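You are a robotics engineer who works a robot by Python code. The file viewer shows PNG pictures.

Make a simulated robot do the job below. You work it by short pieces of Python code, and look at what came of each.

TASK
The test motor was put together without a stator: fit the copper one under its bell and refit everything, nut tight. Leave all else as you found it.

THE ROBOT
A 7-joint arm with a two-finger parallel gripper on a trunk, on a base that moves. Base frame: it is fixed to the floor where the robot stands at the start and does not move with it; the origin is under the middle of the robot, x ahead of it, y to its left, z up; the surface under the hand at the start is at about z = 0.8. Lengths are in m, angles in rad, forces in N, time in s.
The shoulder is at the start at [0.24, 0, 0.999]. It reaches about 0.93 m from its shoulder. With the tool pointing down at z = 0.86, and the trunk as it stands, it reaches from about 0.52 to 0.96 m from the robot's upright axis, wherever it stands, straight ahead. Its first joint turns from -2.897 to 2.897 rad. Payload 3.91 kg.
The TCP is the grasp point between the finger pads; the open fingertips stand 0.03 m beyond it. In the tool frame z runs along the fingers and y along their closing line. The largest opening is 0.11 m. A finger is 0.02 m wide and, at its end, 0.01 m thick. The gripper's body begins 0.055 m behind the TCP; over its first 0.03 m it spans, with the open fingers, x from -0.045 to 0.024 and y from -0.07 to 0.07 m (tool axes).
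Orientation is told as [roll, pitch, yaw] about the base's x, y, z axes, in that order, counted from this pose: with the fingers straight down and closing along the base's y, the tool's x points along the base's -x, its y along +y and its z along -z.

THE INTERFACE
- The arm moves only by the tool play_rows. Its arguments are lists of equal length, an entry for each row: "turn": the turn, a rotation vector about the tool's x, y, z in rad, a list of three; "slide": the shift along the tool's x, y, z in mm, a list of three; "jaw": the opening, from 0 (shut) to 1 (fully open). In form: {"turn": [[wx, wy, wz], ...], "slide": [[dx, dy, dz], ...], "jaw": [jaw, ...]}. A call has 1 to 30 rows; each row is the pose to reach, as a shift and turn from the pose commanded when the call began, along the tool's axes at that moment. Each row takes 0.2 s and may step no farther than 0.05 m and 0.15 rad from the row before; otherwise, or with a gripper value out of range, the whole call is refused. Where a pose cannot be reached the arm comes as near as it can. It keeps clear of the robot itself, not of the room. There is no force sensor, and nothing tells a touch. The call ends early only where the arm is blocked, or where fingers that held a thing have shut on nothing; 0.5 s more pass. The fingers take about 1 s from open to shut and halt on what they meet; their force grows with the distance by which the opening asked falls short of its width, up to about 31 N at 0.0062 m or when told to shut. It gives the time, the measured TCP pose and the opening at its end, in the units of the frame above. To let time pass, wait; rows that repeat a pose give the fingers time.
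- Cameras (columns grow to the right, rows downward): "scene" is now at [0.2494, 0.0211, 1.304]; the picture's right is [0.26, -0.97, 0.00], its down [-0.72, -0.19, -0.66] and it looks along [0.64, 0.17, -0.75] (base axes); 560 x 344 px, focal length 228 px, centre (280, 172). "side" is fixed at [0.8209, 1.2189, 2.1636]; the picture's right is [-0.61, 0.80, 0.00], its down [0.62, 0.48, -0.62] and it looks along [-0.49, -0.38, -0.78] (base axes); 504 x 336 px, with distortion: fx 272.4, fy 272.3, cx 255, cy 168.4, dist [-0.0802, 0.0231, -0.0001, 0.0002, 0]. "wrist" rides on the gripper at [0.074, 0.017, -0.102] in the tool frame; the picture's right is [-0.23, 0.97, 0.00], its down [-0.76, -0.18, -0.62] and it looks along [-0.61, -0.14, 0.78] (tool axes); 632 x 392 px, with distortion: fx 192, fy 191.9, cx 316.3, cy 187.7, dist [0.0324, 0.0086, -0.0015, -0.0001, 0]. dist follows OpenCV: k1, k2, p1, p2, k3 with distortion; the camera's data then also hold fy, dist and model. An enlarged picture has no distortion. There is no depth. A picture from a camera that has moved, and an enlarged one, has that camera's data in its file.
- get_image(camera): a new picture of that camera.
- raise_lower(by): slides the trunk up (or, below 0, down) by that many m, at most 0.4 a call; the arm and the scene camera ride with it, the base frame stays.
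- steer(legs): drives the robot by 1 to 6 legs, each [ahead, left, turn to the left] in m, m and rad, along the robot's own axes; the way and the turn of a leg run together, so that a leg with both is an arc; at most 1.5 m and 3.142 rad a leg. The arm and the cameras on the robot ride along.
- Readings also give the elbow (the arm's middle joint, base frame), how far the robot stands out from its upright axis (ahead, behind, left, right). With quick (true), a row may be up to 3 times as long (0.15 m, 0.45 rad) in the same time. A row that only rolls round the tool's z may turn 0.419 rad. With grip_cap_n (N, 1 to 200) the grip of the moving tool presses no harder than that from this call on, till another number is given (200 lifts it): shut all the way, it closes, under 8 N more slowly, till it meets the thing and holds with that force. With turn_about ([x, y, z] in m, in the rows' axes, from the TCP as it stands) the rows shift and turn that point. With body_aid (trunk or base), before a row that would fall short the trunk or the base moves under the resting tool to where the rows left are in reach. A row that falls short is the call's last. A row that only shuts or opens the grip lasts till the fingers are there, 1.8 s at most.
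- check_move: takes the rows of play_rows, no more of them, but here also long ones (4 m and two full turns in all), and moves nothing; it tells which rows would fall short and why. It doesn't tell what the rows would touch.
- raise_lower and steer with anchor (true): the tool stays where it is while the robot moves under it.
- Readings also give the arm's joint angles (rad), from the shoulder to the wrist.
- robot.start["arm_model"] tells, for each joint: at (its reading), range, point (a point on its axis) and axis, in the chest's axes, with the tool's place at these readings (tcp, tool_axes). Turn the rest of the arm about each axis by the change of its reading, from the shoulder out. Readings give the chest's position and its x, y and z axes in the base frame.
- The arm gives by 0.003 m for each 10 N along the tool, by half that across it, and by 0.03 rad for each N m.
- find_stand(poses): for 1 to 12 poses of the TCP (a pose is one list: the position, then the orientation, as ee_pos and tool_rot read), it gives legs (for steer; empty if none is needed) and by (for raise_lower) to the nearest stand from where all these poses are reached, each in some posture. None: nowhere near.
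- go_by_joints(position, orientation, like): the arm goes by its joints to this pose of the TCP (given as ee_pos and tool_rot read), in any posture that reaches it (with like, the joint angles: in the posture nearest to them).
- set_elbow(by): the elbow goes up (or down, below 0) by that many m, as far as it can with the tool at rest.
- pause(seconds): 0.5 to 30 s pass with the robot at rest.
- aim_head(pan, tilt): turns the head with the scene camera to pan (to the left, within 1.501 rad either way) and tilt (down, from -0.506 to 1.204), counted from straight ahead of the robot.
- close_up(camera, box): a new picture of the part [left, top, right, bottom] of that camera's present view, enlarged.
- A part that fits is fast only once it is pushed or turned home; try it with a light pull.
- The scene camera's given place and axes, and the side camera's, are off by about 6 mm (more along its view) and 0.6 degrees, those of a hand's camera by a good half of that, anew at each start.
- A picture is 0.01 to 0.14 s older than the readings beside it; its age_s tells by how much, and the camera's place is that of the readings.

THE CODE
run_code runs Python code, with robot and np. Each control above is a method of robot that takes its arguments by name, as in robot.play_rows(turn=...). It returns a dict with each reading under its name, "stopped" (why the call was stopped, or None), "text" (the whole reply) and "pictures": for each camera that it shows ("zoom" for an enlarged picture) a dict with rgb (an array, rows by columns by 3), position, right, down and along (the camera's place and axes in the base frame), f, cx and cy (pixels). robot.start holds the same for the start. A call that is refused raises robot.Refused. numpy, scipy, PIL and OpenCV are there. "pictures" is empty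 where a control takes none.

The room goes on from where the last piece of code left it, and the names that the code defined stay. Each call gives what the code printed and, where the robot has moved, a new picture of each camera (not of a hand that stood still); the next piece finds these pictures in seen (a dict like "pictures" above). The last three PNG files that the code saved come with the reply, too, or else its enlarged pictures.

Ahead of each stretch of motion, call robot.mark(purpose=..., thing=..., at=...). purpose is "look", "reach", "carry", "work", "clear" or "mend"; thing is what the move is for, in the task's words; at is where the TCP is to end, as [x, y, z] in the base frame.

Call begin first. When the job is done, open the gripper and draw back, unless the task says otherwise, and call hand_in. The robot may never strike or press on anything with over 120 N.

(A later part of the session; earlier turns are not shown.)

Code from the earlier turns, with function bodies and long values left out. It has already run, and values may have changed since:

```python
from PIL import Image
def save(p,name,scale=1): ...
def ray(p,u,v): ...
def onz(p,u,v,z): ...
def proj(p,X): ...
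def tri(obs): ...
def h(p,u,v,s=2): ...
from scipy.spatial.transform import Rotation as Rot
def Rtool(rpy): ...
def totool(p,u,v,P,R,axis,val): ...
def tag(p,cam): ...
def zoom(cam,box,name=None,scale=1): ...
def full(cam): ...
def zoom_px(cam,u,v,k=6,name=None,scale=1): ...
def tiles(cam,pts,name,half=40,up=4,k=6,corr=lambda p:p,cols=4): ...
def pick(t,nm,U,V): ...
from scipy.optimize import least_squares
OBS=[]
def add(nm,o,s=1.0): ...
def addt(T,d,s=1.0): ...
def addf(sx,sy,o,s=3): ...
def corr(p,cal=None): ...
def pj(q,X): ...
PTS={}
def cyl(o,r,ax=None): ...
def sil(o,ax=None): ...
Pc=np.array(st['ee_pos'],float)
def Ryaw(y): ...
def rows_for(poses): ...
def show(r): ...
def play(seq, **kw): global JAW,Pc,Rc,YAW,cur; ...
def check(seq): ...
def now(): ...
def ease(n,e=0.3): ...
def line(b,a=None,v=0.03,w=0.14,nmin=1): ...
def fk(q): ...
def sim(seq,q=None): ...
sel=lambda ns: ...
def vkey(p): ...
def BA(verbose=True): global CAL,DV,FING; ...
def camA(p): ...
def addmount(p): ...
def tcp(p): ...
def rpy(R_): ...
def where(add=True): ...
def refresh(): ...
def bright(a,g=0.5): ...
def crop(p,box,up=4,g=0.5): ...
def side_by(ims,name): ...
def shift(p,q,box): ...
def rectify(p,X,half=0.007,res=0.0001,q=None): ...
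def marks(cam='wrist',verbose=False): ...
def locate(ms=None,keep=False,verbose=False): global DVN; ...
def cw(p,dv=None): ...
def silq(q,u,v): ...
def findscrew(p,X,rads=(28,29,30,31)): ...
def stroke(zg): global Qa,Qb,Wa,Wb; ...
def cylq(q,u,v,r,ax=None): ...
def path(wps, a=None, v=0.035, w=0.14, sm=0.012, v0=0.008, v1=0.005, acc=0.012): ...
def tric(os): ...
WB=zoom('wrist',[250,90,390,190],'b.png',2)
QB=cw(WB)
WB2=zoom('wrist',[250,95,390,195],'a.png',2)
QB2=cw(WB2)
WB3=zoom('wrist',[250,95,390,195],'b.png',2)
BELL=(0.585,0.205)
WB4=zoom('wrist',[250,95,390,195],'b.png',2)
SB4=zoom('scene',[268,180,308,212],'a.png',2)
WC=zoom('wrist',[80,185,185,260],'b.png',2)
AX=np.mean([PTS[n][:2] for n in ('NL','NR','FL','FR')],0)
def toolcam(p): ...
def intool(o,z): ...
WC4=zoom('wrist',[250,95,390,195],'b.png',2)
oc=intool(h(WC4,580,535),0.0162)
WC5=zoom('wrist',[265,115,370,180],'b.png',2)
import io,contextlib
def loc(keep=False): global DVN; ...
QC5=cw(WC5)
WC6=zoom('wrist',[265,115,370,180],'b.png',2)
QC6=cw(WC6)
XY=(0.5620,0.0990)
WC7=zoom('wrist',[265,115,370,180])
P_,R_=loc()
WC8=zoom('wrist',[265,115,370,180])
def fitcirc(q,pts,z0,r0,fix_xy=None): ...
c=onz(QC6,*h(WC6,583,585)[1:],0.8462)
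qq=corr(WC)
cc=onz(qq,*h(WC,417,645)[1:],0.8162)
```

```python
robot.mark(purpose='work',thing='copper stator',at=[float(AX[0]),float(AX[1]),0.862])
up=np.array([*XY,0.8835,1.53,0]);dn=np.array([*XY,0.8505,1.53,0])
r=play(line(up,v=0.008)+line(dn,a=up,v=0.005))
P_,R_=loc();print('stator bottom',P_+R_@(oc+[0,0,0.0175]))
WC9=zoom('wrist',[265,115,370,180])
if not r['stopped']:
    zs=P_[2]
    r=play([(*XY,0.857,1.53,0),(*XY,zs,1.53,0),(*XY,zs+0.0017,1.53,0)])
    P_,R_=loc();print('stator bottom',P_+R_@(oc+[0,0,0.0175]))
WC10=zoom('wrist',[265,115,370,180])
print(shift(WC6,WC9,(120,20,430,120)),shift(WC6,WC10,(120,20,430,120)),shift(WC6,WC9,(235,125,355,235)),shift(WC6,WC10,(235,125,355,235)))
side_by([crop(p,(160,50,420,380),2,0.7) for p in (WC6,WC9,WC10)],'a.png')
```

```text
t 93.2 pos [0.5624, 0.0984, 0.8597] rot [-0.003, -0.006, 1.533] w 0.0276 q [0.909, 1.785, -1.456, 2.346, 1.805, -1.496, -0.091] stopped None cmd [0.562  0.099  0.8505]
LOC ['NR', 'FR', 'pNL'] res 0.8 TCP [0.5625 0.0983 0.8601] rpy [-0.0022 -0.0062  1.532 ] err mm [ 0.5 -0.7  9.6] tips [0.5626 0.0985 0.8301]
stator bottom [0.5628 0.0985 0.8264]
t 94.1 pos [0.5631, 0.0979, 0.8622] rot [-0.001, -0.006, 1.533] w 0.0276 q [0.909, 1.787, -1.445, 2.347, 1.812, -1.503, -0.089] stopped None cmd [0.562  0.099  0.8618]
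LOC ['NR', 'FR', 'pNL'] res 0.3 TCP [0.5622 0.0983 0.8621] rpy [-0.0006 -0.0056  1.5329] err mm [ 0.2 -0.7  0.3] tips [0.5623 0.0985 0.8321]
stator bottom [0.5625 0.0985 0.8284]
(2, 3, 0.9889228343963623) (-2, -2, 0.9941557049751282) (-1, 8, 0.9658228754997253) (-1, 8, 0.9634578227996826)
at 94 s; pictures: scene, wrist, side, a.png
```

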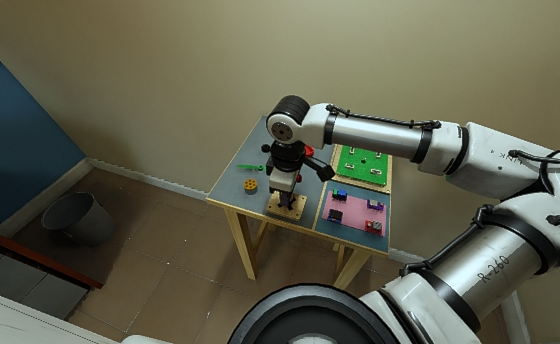

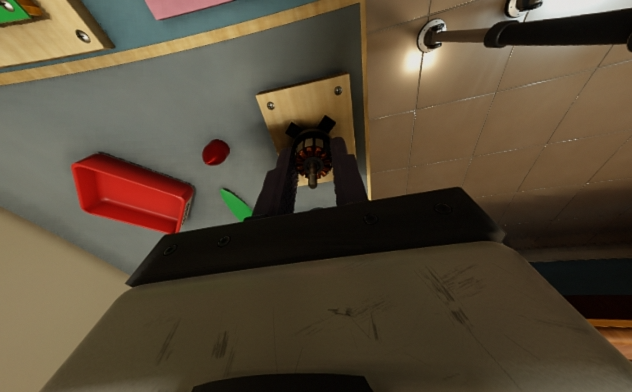

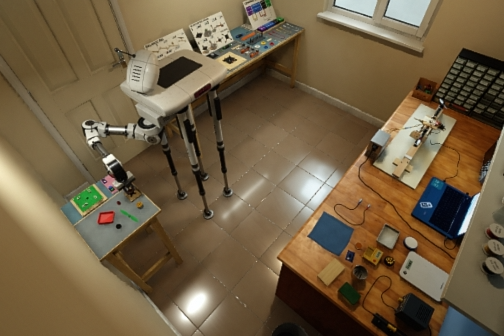

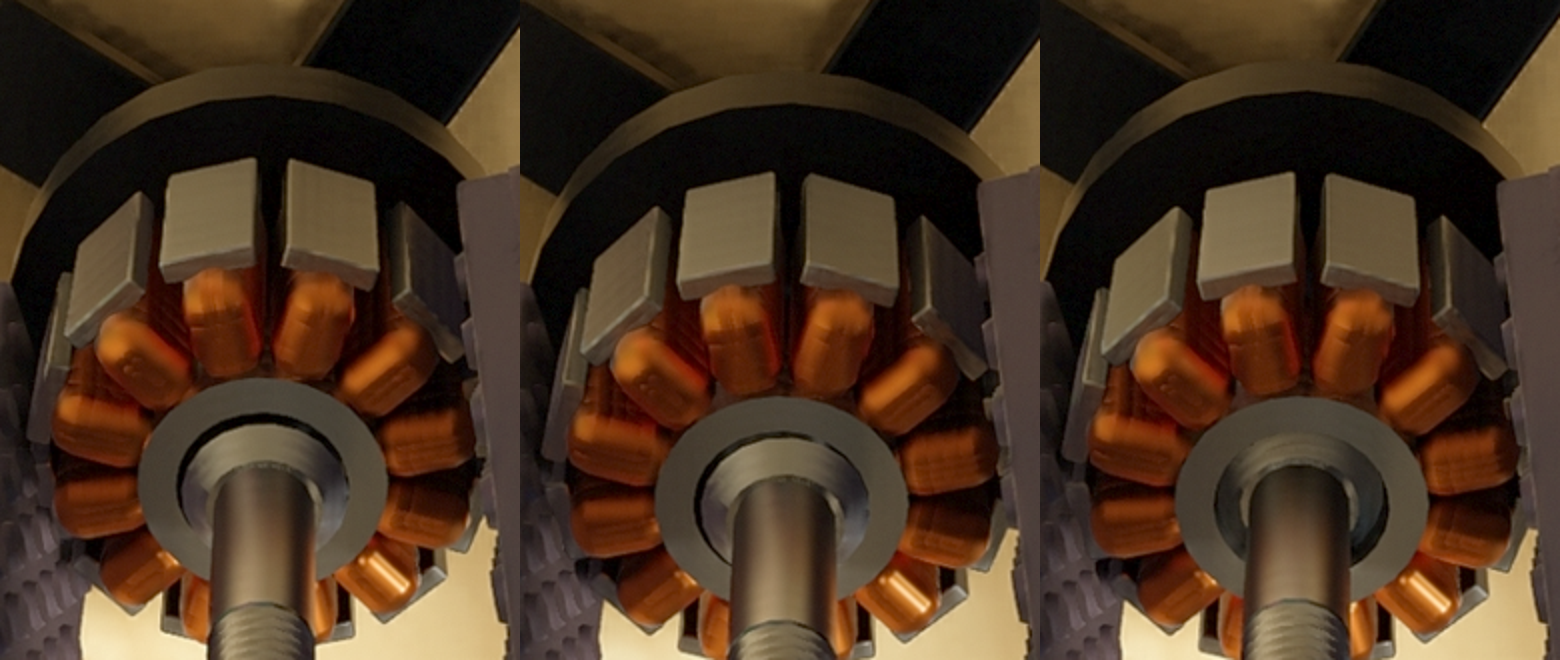

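```python
r=play([(*XY,0.8600,1.53,0),(*XY,0.8588,1.53,0)])
robot.mark(purpose='clear',thing='copper stator',at=[float(AX[0]),float(AX[1]),0.91])
r=play([(*XY,0.8597,1.53,0.28),(*XY,0.8597,1.53,0.46)])
loc();WC11=zoom('wrist',[265,115,370,180],'c.png',2)
robot.mark(purpose='reach',thing='bell',at=[*BELL,0.834])
r=play(path([(*XY,0.915,1.53,0.48),(0.58,0.19,0.905,1.508,0.48),(*BELL,0.875,1.508,0.48),(*BELL,0.834,1.508,0.48)]))
where();P_,R_=loc()
WB5=zoom('wrist',[250,95,390,195],'b.png',2);QB5=cw(WB5)
SB5=zoom('scene',[268,180,308,212],'a.png',2)
print(shift(WB4,WB5,(200,205,380,360)))
```

```text
t 94.8 pos [0.5618, 0.0983, 0.8603] rot [-0.001, -0.006, 1.533] w 0.0276 q [0.909, 1.784, -1.45, 2.349, 1.805, -1.501, -0.087] stopped None cmd [0.562  0.099  0.8588]
t 95.8 pos [0.5618, 0.0984, 0.8603] rot [-0.002, -0.003, 1.531] w 0.0506 q [0.909, 1.798, -1.454, 2.349, 1.812, -1.492, -0.089] stopped None cmd [0.562  0.099  0.8597]
LOC ['NL', 'NR', 'FL', 'FR', 'pNL'] res 1.2 TCP [0.5622 0.0984 0.8602] rpy [-0.002  -0.0022  1.533 ] err mm [ 0.2 -0.6  0.5] tips [0.5622 0.0985 0.8302]
t 98.6 pos [0.5855, 0.2031, 0.8336] rot [0.001, 0.001, 1.507] w 0.0534 q [0.552, 1.81, -1.588, 2.154, 1.765, -1.426, 0.079] stopped None cmd [0.585 0.205 0.834]
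TCP [0.5847 0.204  0.8349] rpy [0.0021 0.0015 1.5058] err mm [-0.3 -1.   0.9] tips [0.5846 0.204  0.8049]
LOC ['NL', 'FL'] res 0.3 TCP [0.5851 0.2039 0.834 ] rpy [0.0015 0.0013 1.5067] err mm [ 0.1 -1.1 -0. ] tips [0.5851 0.2038 0.804 ]
(2, 2, 0.8965364098548889)
at 99 s; pictures: scene, wrist, side, c.png, b.png, a.png
```

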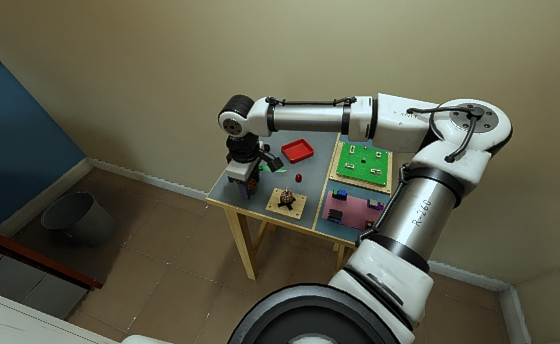

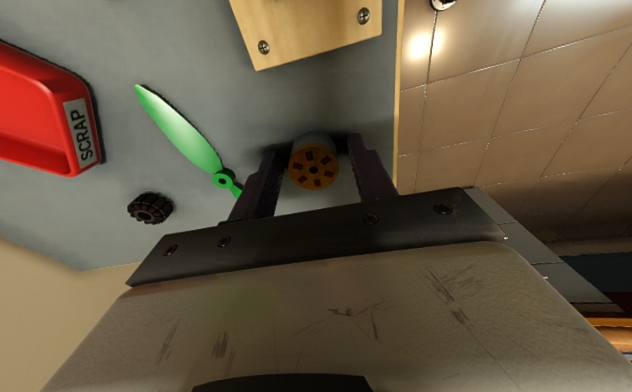

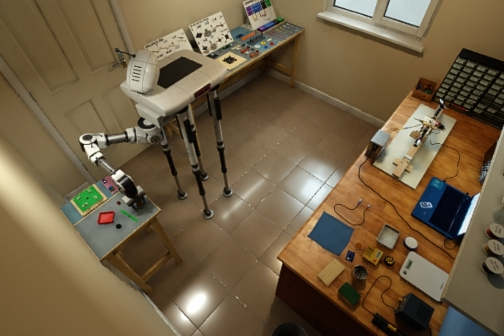

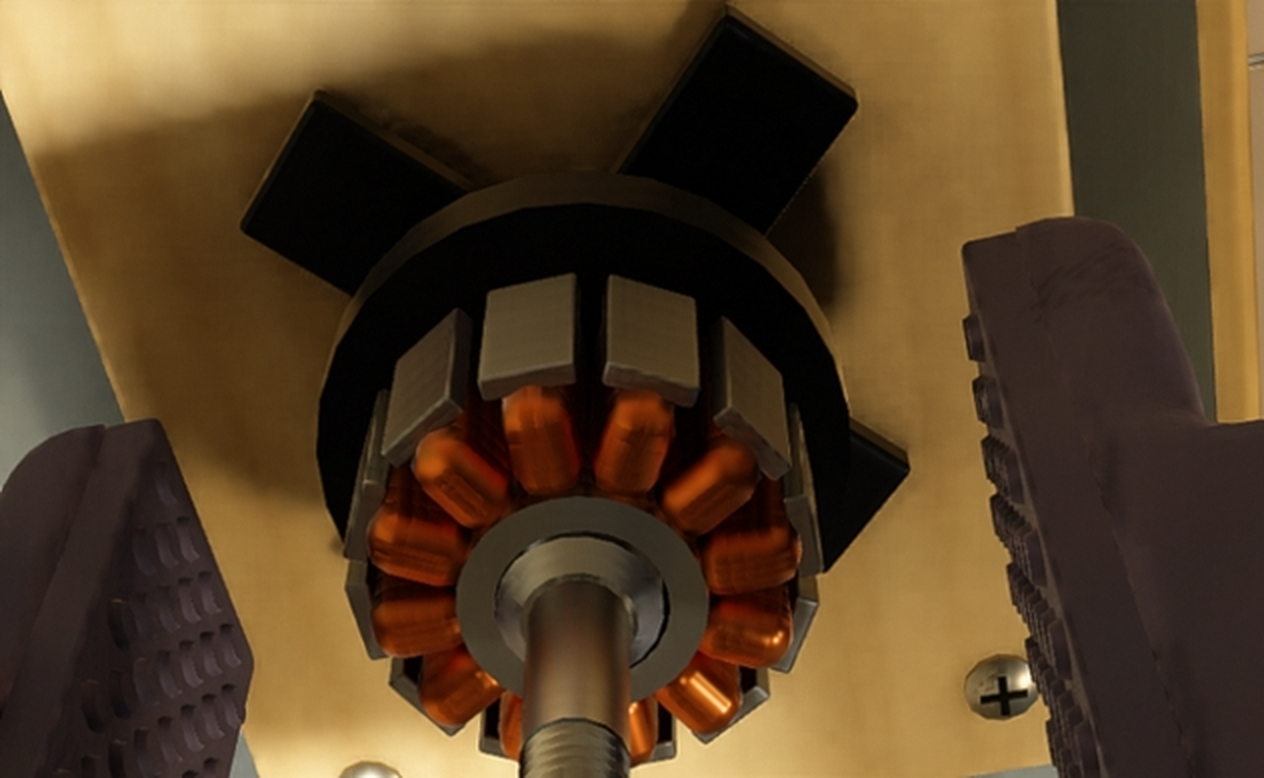

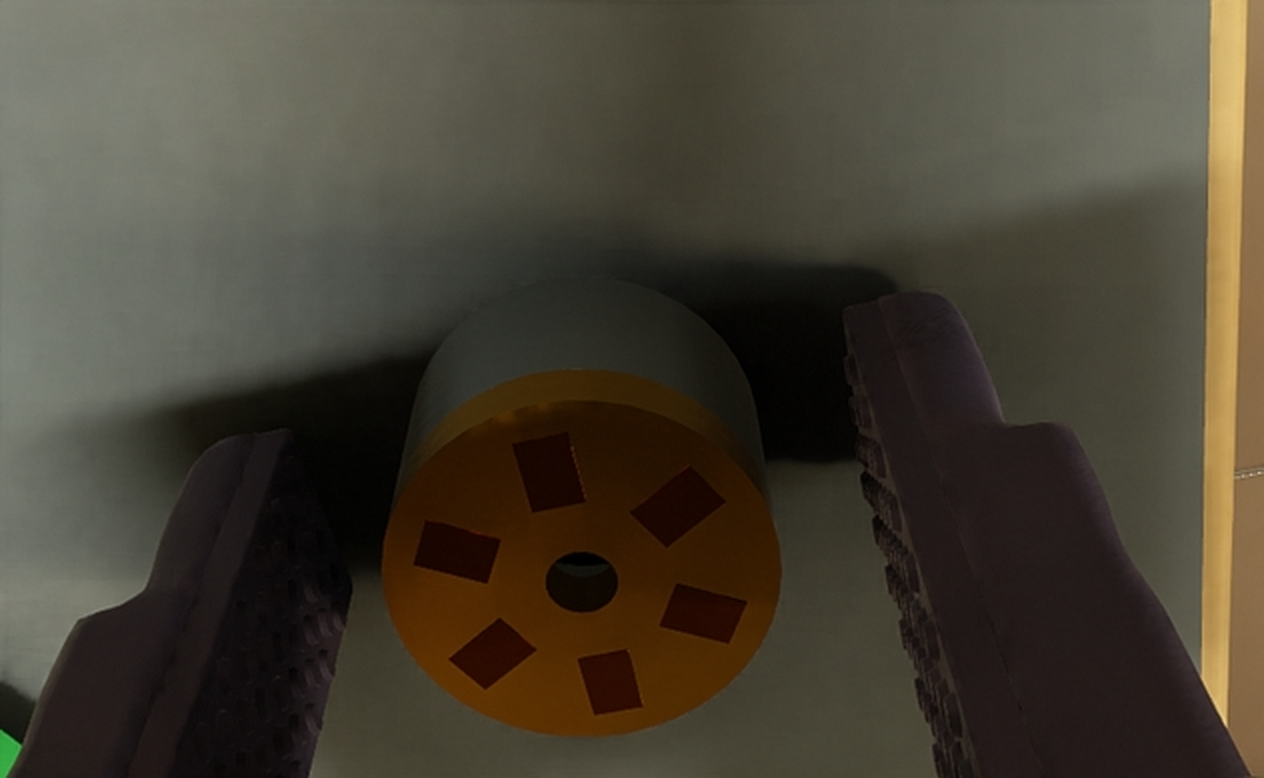

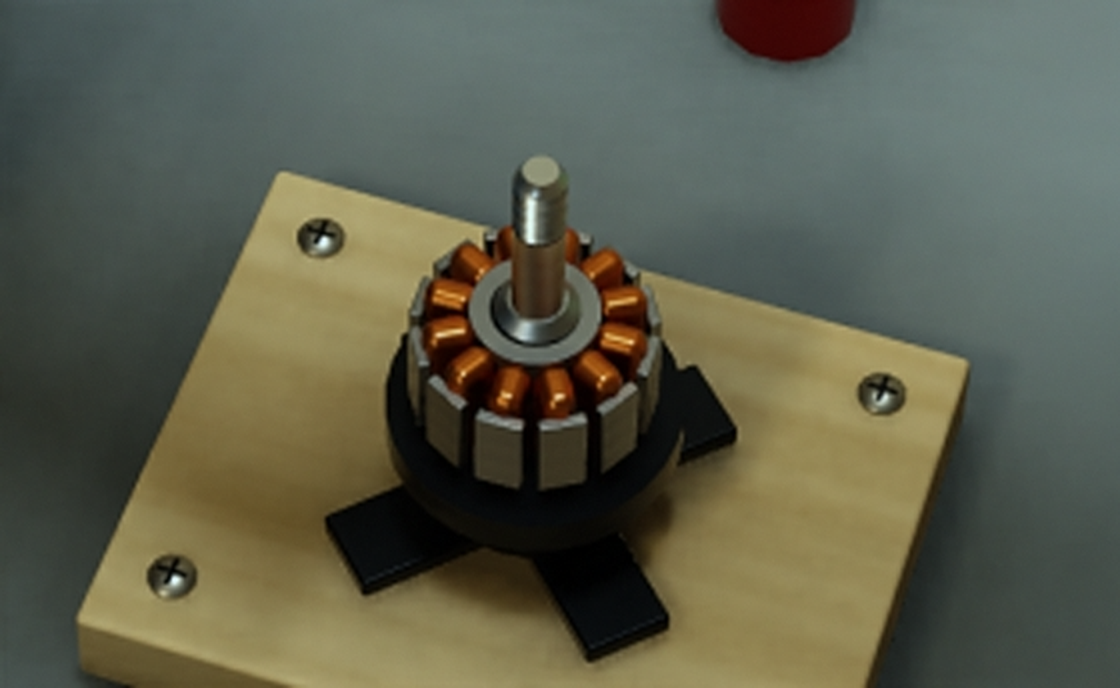

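```python
r=play([(*BELL,0.834,1.508,0.0)])
robot.mark(purpose='carry',thing='bell',at=[float(AX[0]),float(AX[1]),0.863])
XY=(0.5620,0.0990)
r=play(path([(*BELL,0.87,1.508,0),(0.578,0.175,0.925,1.508,0),(*XY,0.932,1.508,0),(*XY,0.890,1.508,0)]))
where();P_,R_=loc(keep=True)
WB6=zoom('wrist',[250,95,390,195],'b.png',2);QB6=cw(WB6)
print(shift(WB3,WB6,(200,205,380,360)))
```

```text
t 100.2 pos [0.5854, 0.2031, 0.8337] rot [0.001, 0.001, 1.507] w 0.0347 q [0.552, 1.81, -1.588, 2.154, 1.765, -1.426, 0.079] stopped None cmd [0.585 0.205 0.834]
t 103.1 pos [0.5627, 0.0982, 0.8903] rot [0.001, 0.001, 1.507] w 0.0347 q [0.913, 1.826, -1.374, 2.327, 1.89, -1.538, -0.075] stopped None cmd [0.562 0.099 0.89 ]
TCP [0.5618 0.0984 0.8899] rpy [0.0022 0.0012 1.5065] err mm [-0.2 -0.6 -0.1] tips [0.5617 0.0983 0.8599]
LOC ['NR', 'FR', 'pNL'] res 0.3 TCP [0.5618 0.0984 0.8901] rpy [0.0018 0.001  1.5069] err mm [-0.2 -0.6  0.1] tips [0.5617 0.0984 0.8601]
(1, 2, 0.9473339319229126)
at 103 s; pictures: scene, wrist, side, b.png
```

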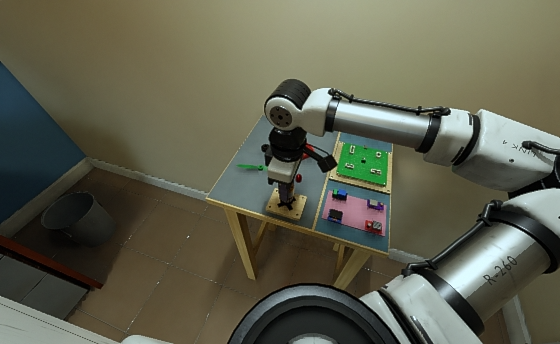

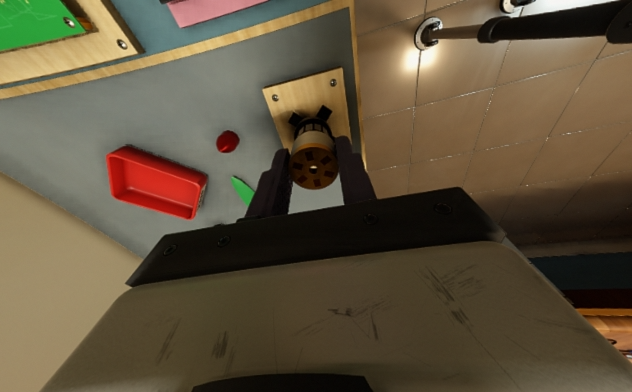

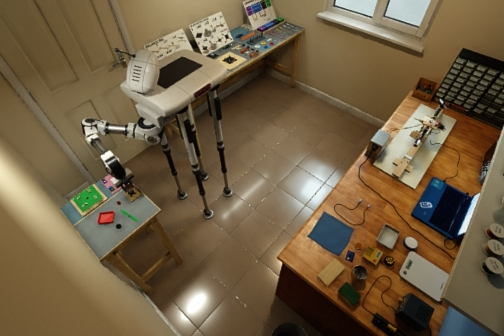

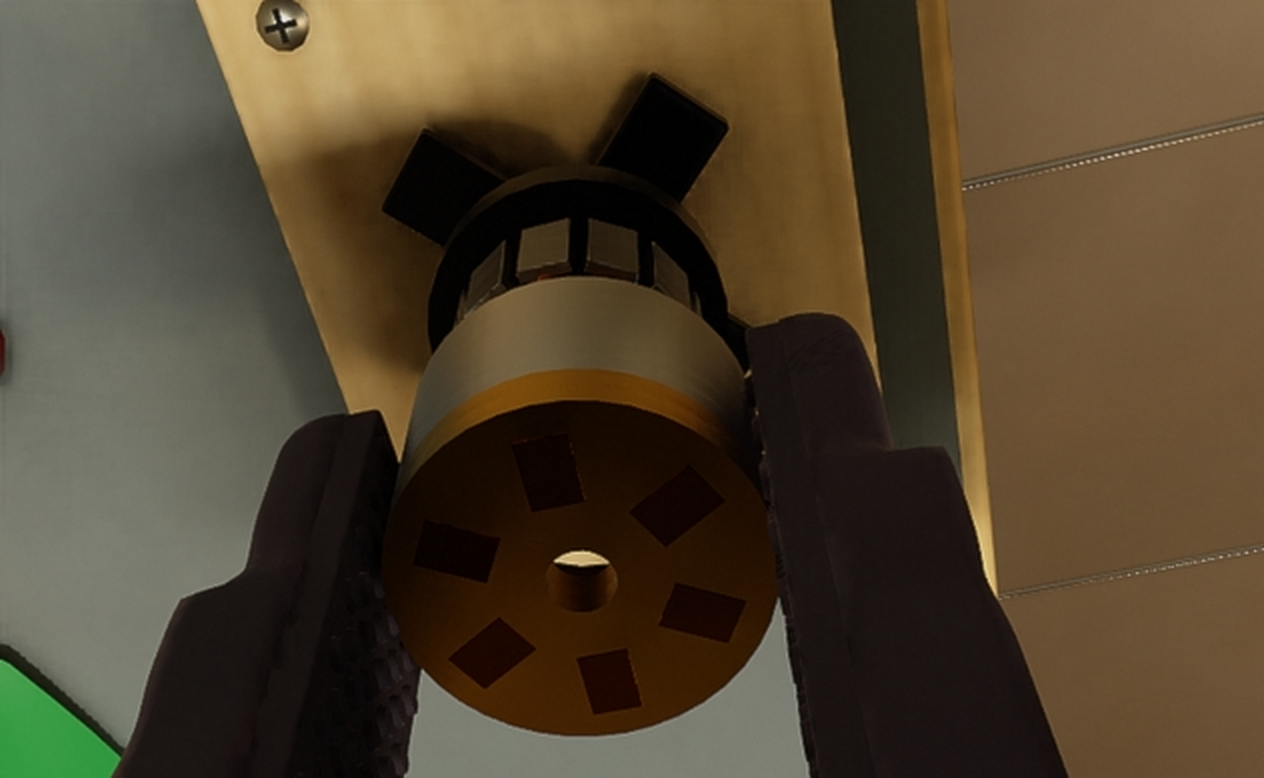

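```python
ob=intool(h(WB6,581.5,581.5),0.0086);print(ob,P_+R_@ob,AX)
XY=(0.5627,0.0986)
robot.mark(purpose='work',thing='bell',at=[float(AX[0]),float(AX[1]),0.863])
r=play([(*XY,z,1.508,0) for z in (0.8897,0.888,0.886,0.8835)])
P_,R_=loc();print('hole',P_+R_@ob)
if P_[2]-Pc[2]<0.0015:
    r=play(line((*XY,0.860,1.508,0),v=0.004));P_,R_=loc();print('hole',P_+R_@ob)
WB7=zoom('wrist',[250,95,390,195],'b.png',2);QB7=cw(WB7)
SB7=zoom('scene',[268,180,308,212],'a.png',2)
print(shift(WB6,WB7,(200,205,380,270)),shift(WB2,WB7,(170,60,390,130)))
```

```text
[-0.0003  0.      0.0086] [0.5617 0.0987 0.8815] [0.5625 0.0983]
t 104.3 pos [0.5628, 0.097, 0.8834] rot [0.001, 0.001, 1.507] w 0.0347 q [0.913, 1.815, -1.391, 2.328, 1.873, -1.532, -0.075] stopped None cmd [0.5627 0.0986 0.8835]
LOC ['NR', 'FR', 'pNL'] res 0.4 TCP [0.5631 0.0976 0.8836] rpy [0.0024 0.0004 1.5069] err mm [ 0.4 -1.   0.1] tips [0.563  0.0976 0.8536]
hole [0.563  0.0979 0.875 ]
t 106.0 pos [0.5637, 0.0973, 0.8751] rot [-0.002, -0.005, 1.506] w 0.0346 q [0.913, 1.812, -1.419, 2.335, 1.847, -1.508, -0.075] stopped None cmd [0.5627 0.0986 0.86  ]
LOC ['NR', 'FR', 'pNL'] res 0.6 TCP [0.5631 0.0975 0.8747] rpy [-0.0028 -0.0044  1.5067] err mm [ 0.4 -1.1 14.7] tips [0.5632 0.0976 0.8447]
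hole [0.5631 0.0978 0.8661]
(-1, 8, 0.9294566512107849) (-1, -16, 0.983878493309021)
at 106 s; pictures: scene, wrist, side, b.png, a.png
```

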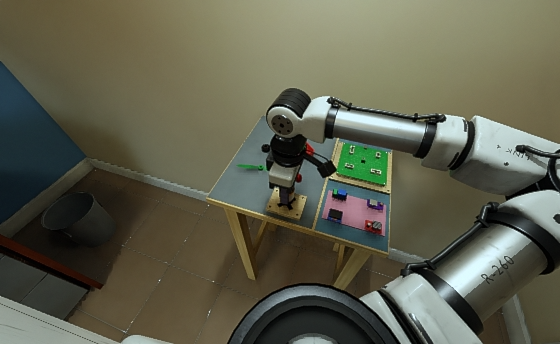

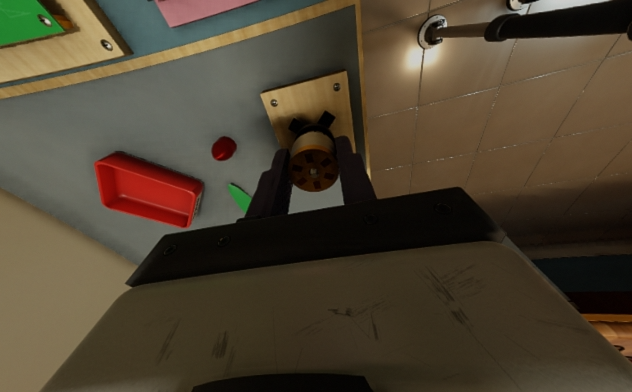

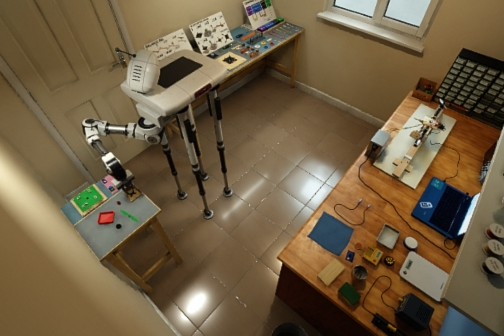

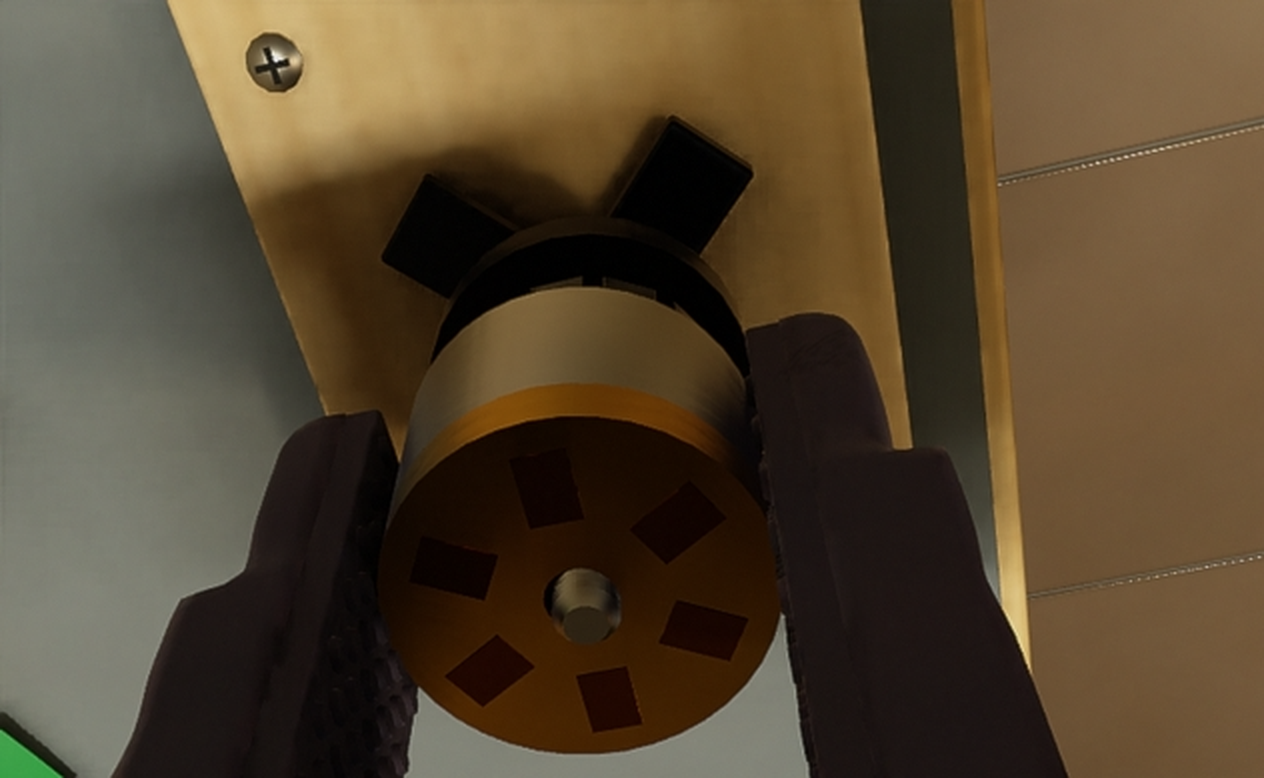

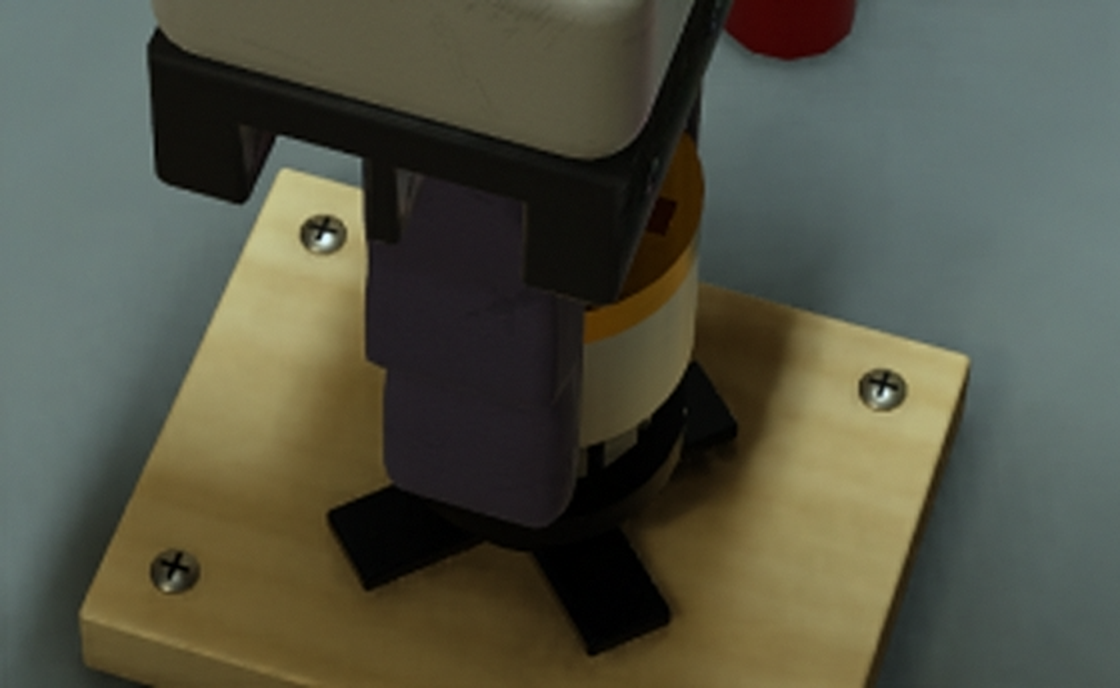

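```python
# slot corners of the bell: model from WB3 (bell level, top at tool z 0.0086), pose now by fitting
m3=[(510,438),(566,429),(583,498),(529,508),(691,463),(723,497),(667,542),(628,509),(677,580),(745,598),(729,640),(657,624),(575,652),(625,645),(640,705),(593,712),(497,614),(532,648),(484,686),(446,656),(423,516),(497,535),(486,579),(411,561)]
m6=[(513,442),(568,433),(585,502),(531,511),(692,466),(724,499),(669,546),(630,513),(678,583),(746,601),(730,643),(659,627),(577,655),(626,648),(642,707),(595,715),(499,618),(535,651),(487,689),(449,660),(426,521),(500,539),(488,583),(413,565)]
m7=[(510,458),(565,448),(583,518),(528,528),(692,481),(725,516),(670,562),(630,529),(678,600),(747,618),(732,661),(659,645),(576,673),(626,666),(642,725),(594,733),(497,635),(533,669),(484,707),(446,677),(421,537),(497,555),(485,600),(409,582)]
M=np.array([intool(h(WB3,*p),0.0086) for p in m3]);M-=M.mean(0);M=M@Ryaw(1.508).T
def bellpose(q,p,pts):
    uv=np.array([h(p,*a)[1:] for a in pts])
    f=lambda x:np.ravel([pj(q,x[:3]+Rot.from_rotvec(x[3:]).apply(m))-w for m,w in zip(M,uv)])
    s=least_squares(f,[*AX,0.87,0,0,0],x_scale=.001);x=s.x
    print('top',x[:3],'tilt',x[3:],'rim centre',x[:3]+Rot.from_rotvec(x[3:]).apply([0,0,-0.026]),np.abs(s.fun).max())
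bellpose(QB6,WB6,m6);bellpose(QB7,WB7,m7)
print('shaft',onz(QB7,*h(WB7,587,624)[1:],0.8725))
def circ(q,p,pts,z):
    X=np.array([onz(q,*h(p,*a)[1:],z)[:2] for a in pts]);s=least_squares(lambda x:np.linalg.norm(X-x[:2],axis=1)-x[2],[*AX,0.017]);return s.x
print('rim front',[onz(QB7,*h(WB7,585,286)[1:],z) for z in (0.8435,0.846)], 'ref',onz(QB2,*h(WB2,585,270)[1:],0.8284))
Z=zoom('wrist',[265,115,370,180]);Image.fromarray(bright(Z['rgb'],0.6)).resize((1264,778),Image.LANCZOS).save('b.png')
DB7=zoom('side',[110,175,150,205],'c.png',2)
```

```text
top [0.5618 0.0991 0.881 ] tilt [ 0.0023 -0.0059  0.0001] rim centre [0.562  0.0992 0.855 ] 0.5474831443845574
top [0.5632 0.0981 0.8686] tilt [ 0.0102 -0.005   0.0031] rim centre [0.5634 0.0983 0.8426] 0.7358346914322169
shaft [0.5626 0.0981 0.8725]
rim front [array([0.5578, 0.0807, 0.8435]), array([0.5574, 0.0797, 0.846 ])] ref [0.5575 0.0812 0.8284]
at 106 s; pictures: b.png, c.png
```

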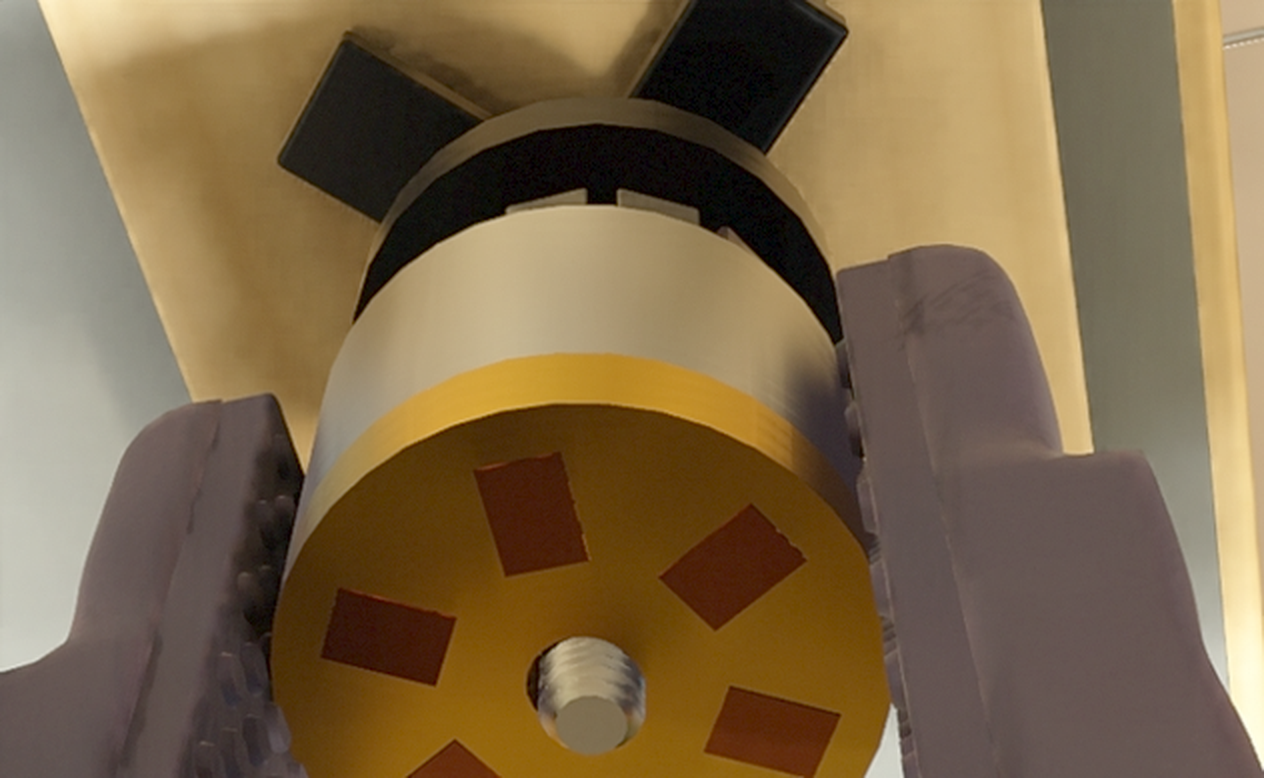

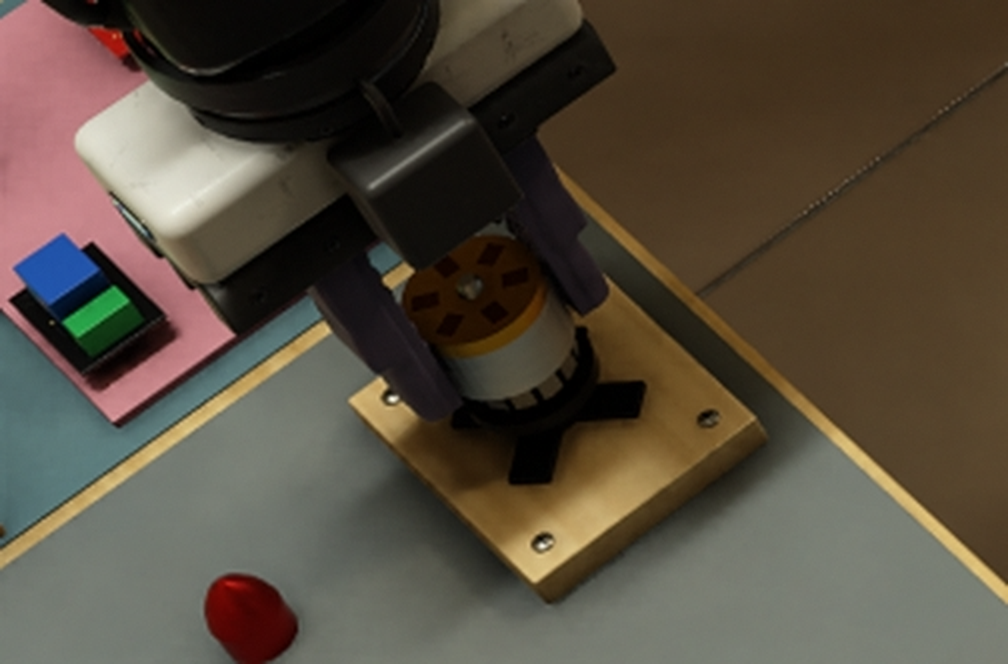

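```python
robot.mark(purpose='mend',thing='bell',at=[float(AX[0]),float(AX[1]),0.877])
r=play([(*XY,0.868,1.508,0),(*XY,0.8745,1.508,0),(0.5622,0.0987,0.8765,1.508,0),(0.5617,0.0988,0.877,1.508,0)])
P_,R_=loc()
ob=intool(h(WB7,580,601),0.0061);print('hole',P_+R_@ob)
Z=zoom('wrist',[265,115,370,180]);Image.fromarray(bright(Z['rgb'],0.6)).resize((1264,778),Image.LANCZOS).save('b.png')
```

```text
t 107.1 pos [0.5631, 0.0973, 0.8783] rot [0.002, 0.001, 1.505] w 0.0346 q [0.913, 1.815, -1.405, 2.332, 1.862, -1.522, -0.075] stopped None cmd [0.5617 0.0988 0.877 ]
LOC ['NR', 'FR', 'pNL'] res 0.2 TCP [0.5631 0.0975 0.878 ] rpy [0.0019 0.0012 1.5065] err mm [ 1.4 -1.3  1. ] tips [0.563  0.0974 0.848 ]
hole [0.5633 0.0981 0.8719]
at 107 s; pictures: scene, wrist, side, b.png
```

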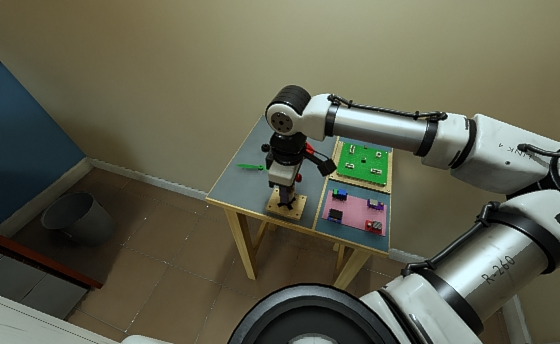

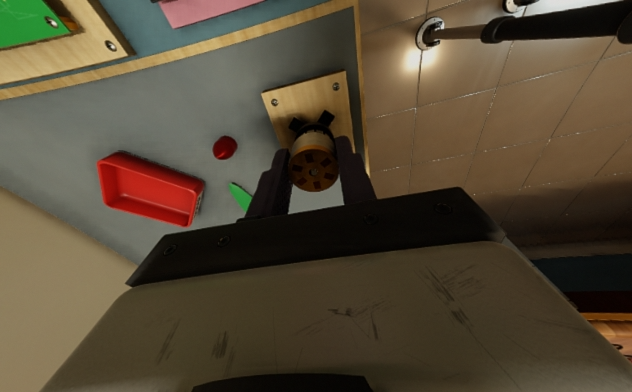

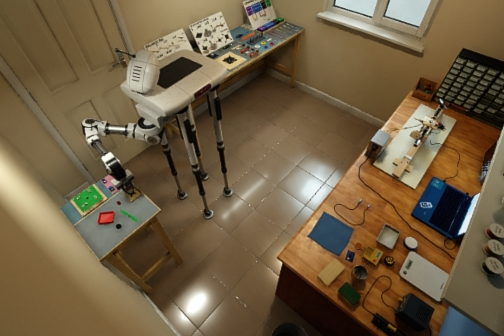

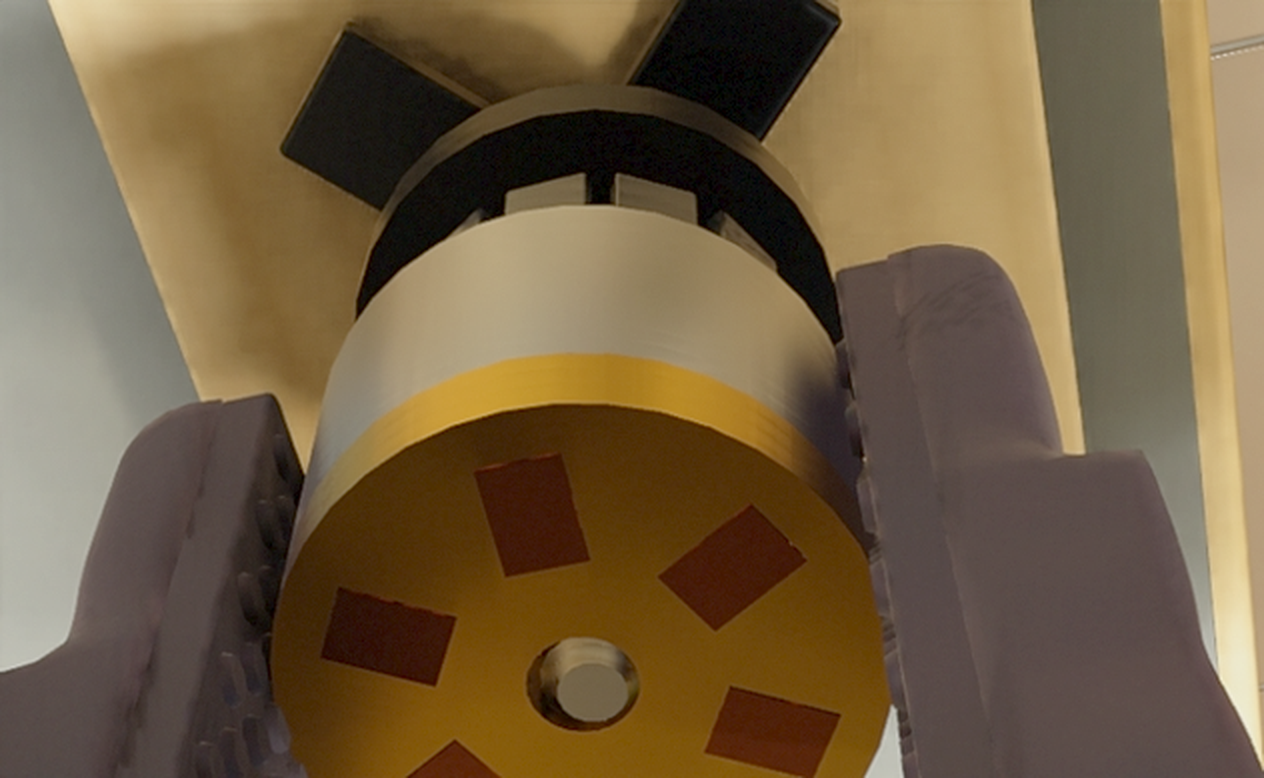

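```python
XY=(0.5608,0.0989)
robot.mark(purpose='work',thing='bell',at=[float(AX[0]),float(AX[1]),0.861])
r=play([(*XY,z,1.508,0) for z in (0.8768,0.8755,0.8738,0.872)])
P_,R_=loc();print('hole',P_+R_@ob)
if P_[2]<0.8735:
    r=play(line((0.5613,0.0989,0.858,1.508,0),v=0.0035));P_,R_=loc();print('hole',P_+R_@ob)
WB8=zoom('wrist',[250,95,390,195],'b.png',2);QB8=cw(WB8)
SB8=zoom('scene',[268,180,308,212],'a.png',2)
```

```text
t 108.2 pos [0.5611, 0.0968, 0.8739] rot [0.001, -0.001, 1.505] w 0.0346 q [0.913, 1.81, -1.412, 2.339, 1.852, -1.518, -0.07] stopped None cmd [0.5608 0.0989 0.872 ]
LOC ['NR', 'FR', 'pNL'] res 0.3 TCP [0.5619 0.0974 0.8746] rpy [-0.0003  0.0009  1.506 ] err mm [ 1.1 -1.5  2.6] tips [0.5619 0.0973 0.8446]
hole [0.5621 0.098  0.8685]
at 108 s; pictures: scene, wrist, side, b.png, a.png
```

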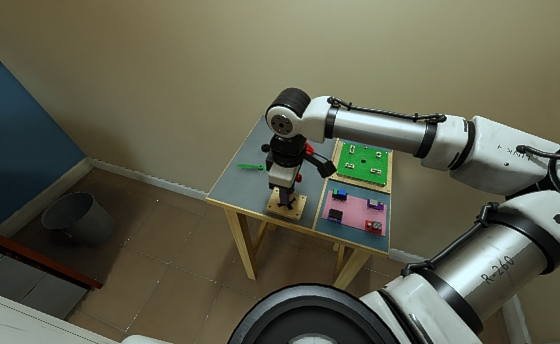

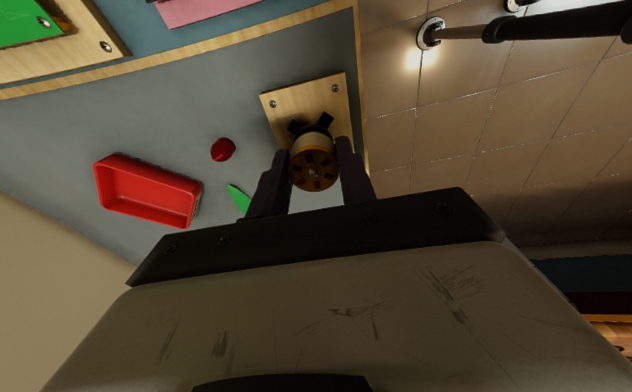

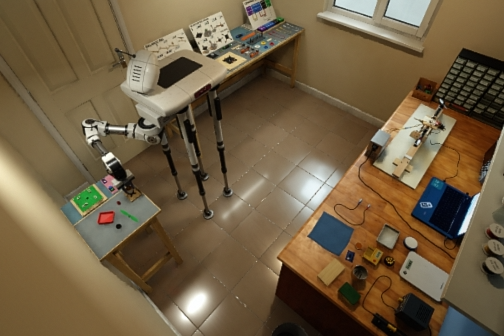

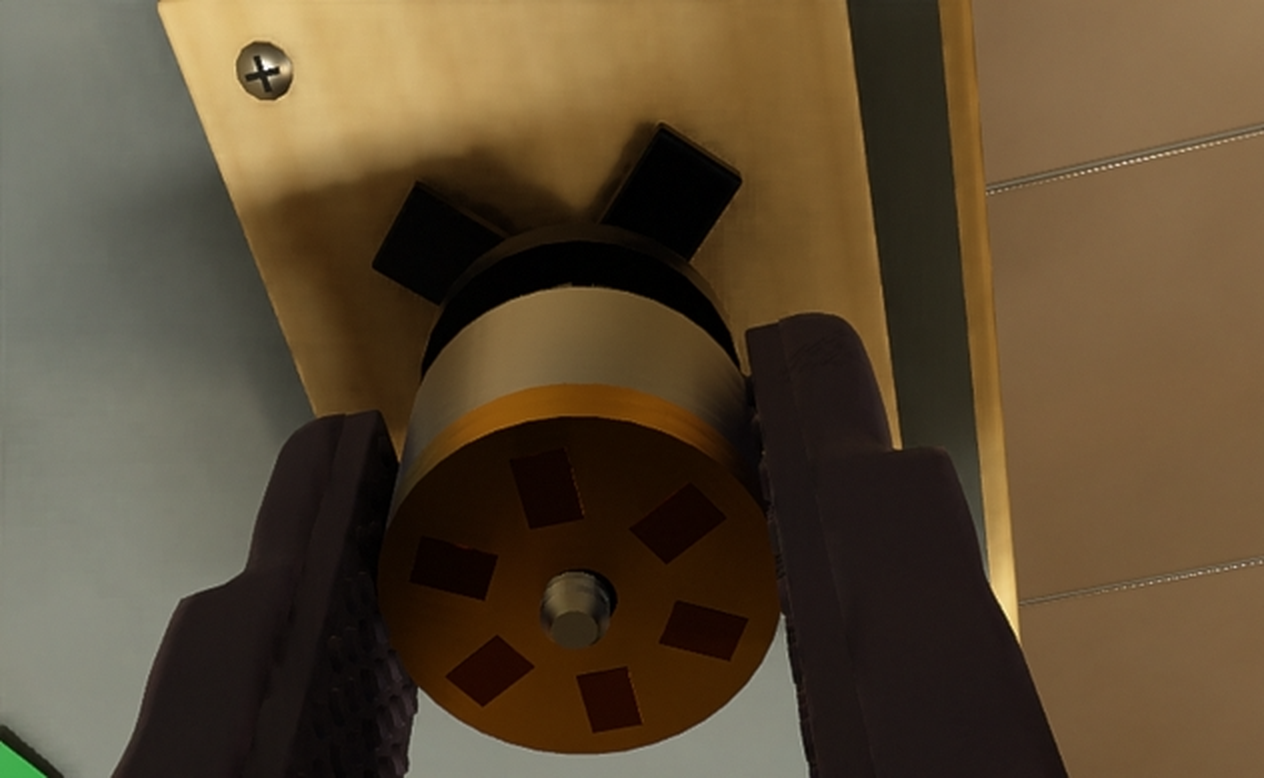

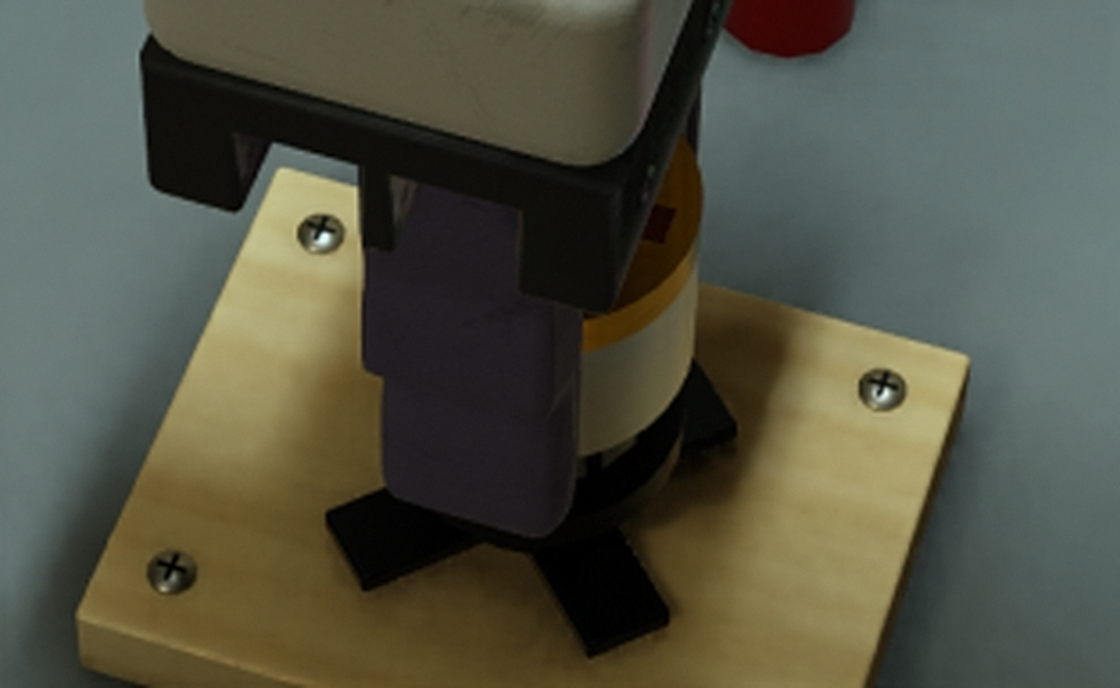

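```python
print('shaft',onz(QB8,*h(WB8,574,628)[1:],0.8725),'hole',onz(QB8,*h(WB8,580.5,601)[1:],0.8685))
print('thread end',cylq(QB,*h(WB,566,640)[1:],0.003))
robot.mark(purpose='mend',thing='bell',at=[float(AX[0]),float(AX[1]),0.872])
r=play([(0.5613,0.0993,0.8722,1.508,0),(0.5617,0.0996,0.8722,1.508,0),(0.5620,0.0997,0.872,1.508,0)])
P_,R_=loc();print('hole',P_+R_@ob)
WB9=zoom('wrist',[250,95,390,195],'b.png',2);QB9=cw(WB9)
side_by([crop(p,(250,265,330,340),6,0.5) for p in (WB7,WB8,WB9)],'a.png')
```

```text
shaft [0.5625 0.0979 0.8725] hole [0.562  0.098  0.8685]
thread end [0.5619 0.0954 0.8629]
t 108.9 pos [0.5633, 0.0983, 0.8752] rot [0.001, 0.001, 1.505] w 0.0347 q [0.909, 1.81, -1.414, 2.335, 1.852, -1.518, -0.068] stopped None cmd [0.562  0.0997 0.872 ]
LOC ['NR', 'FR', 'pNL'] res 0.5 TCP [0.5624 0.0982 0.8747] rpy [0.0008 0.0019 1.5061] err mm [ 0.4 -1.5  2.7] tips [0.5623 0.0982 0.8447]
hole [0.5625 0.0988 0.8686]
at 109 s; pictures: scene, wrist, side, b.png, a.png
```

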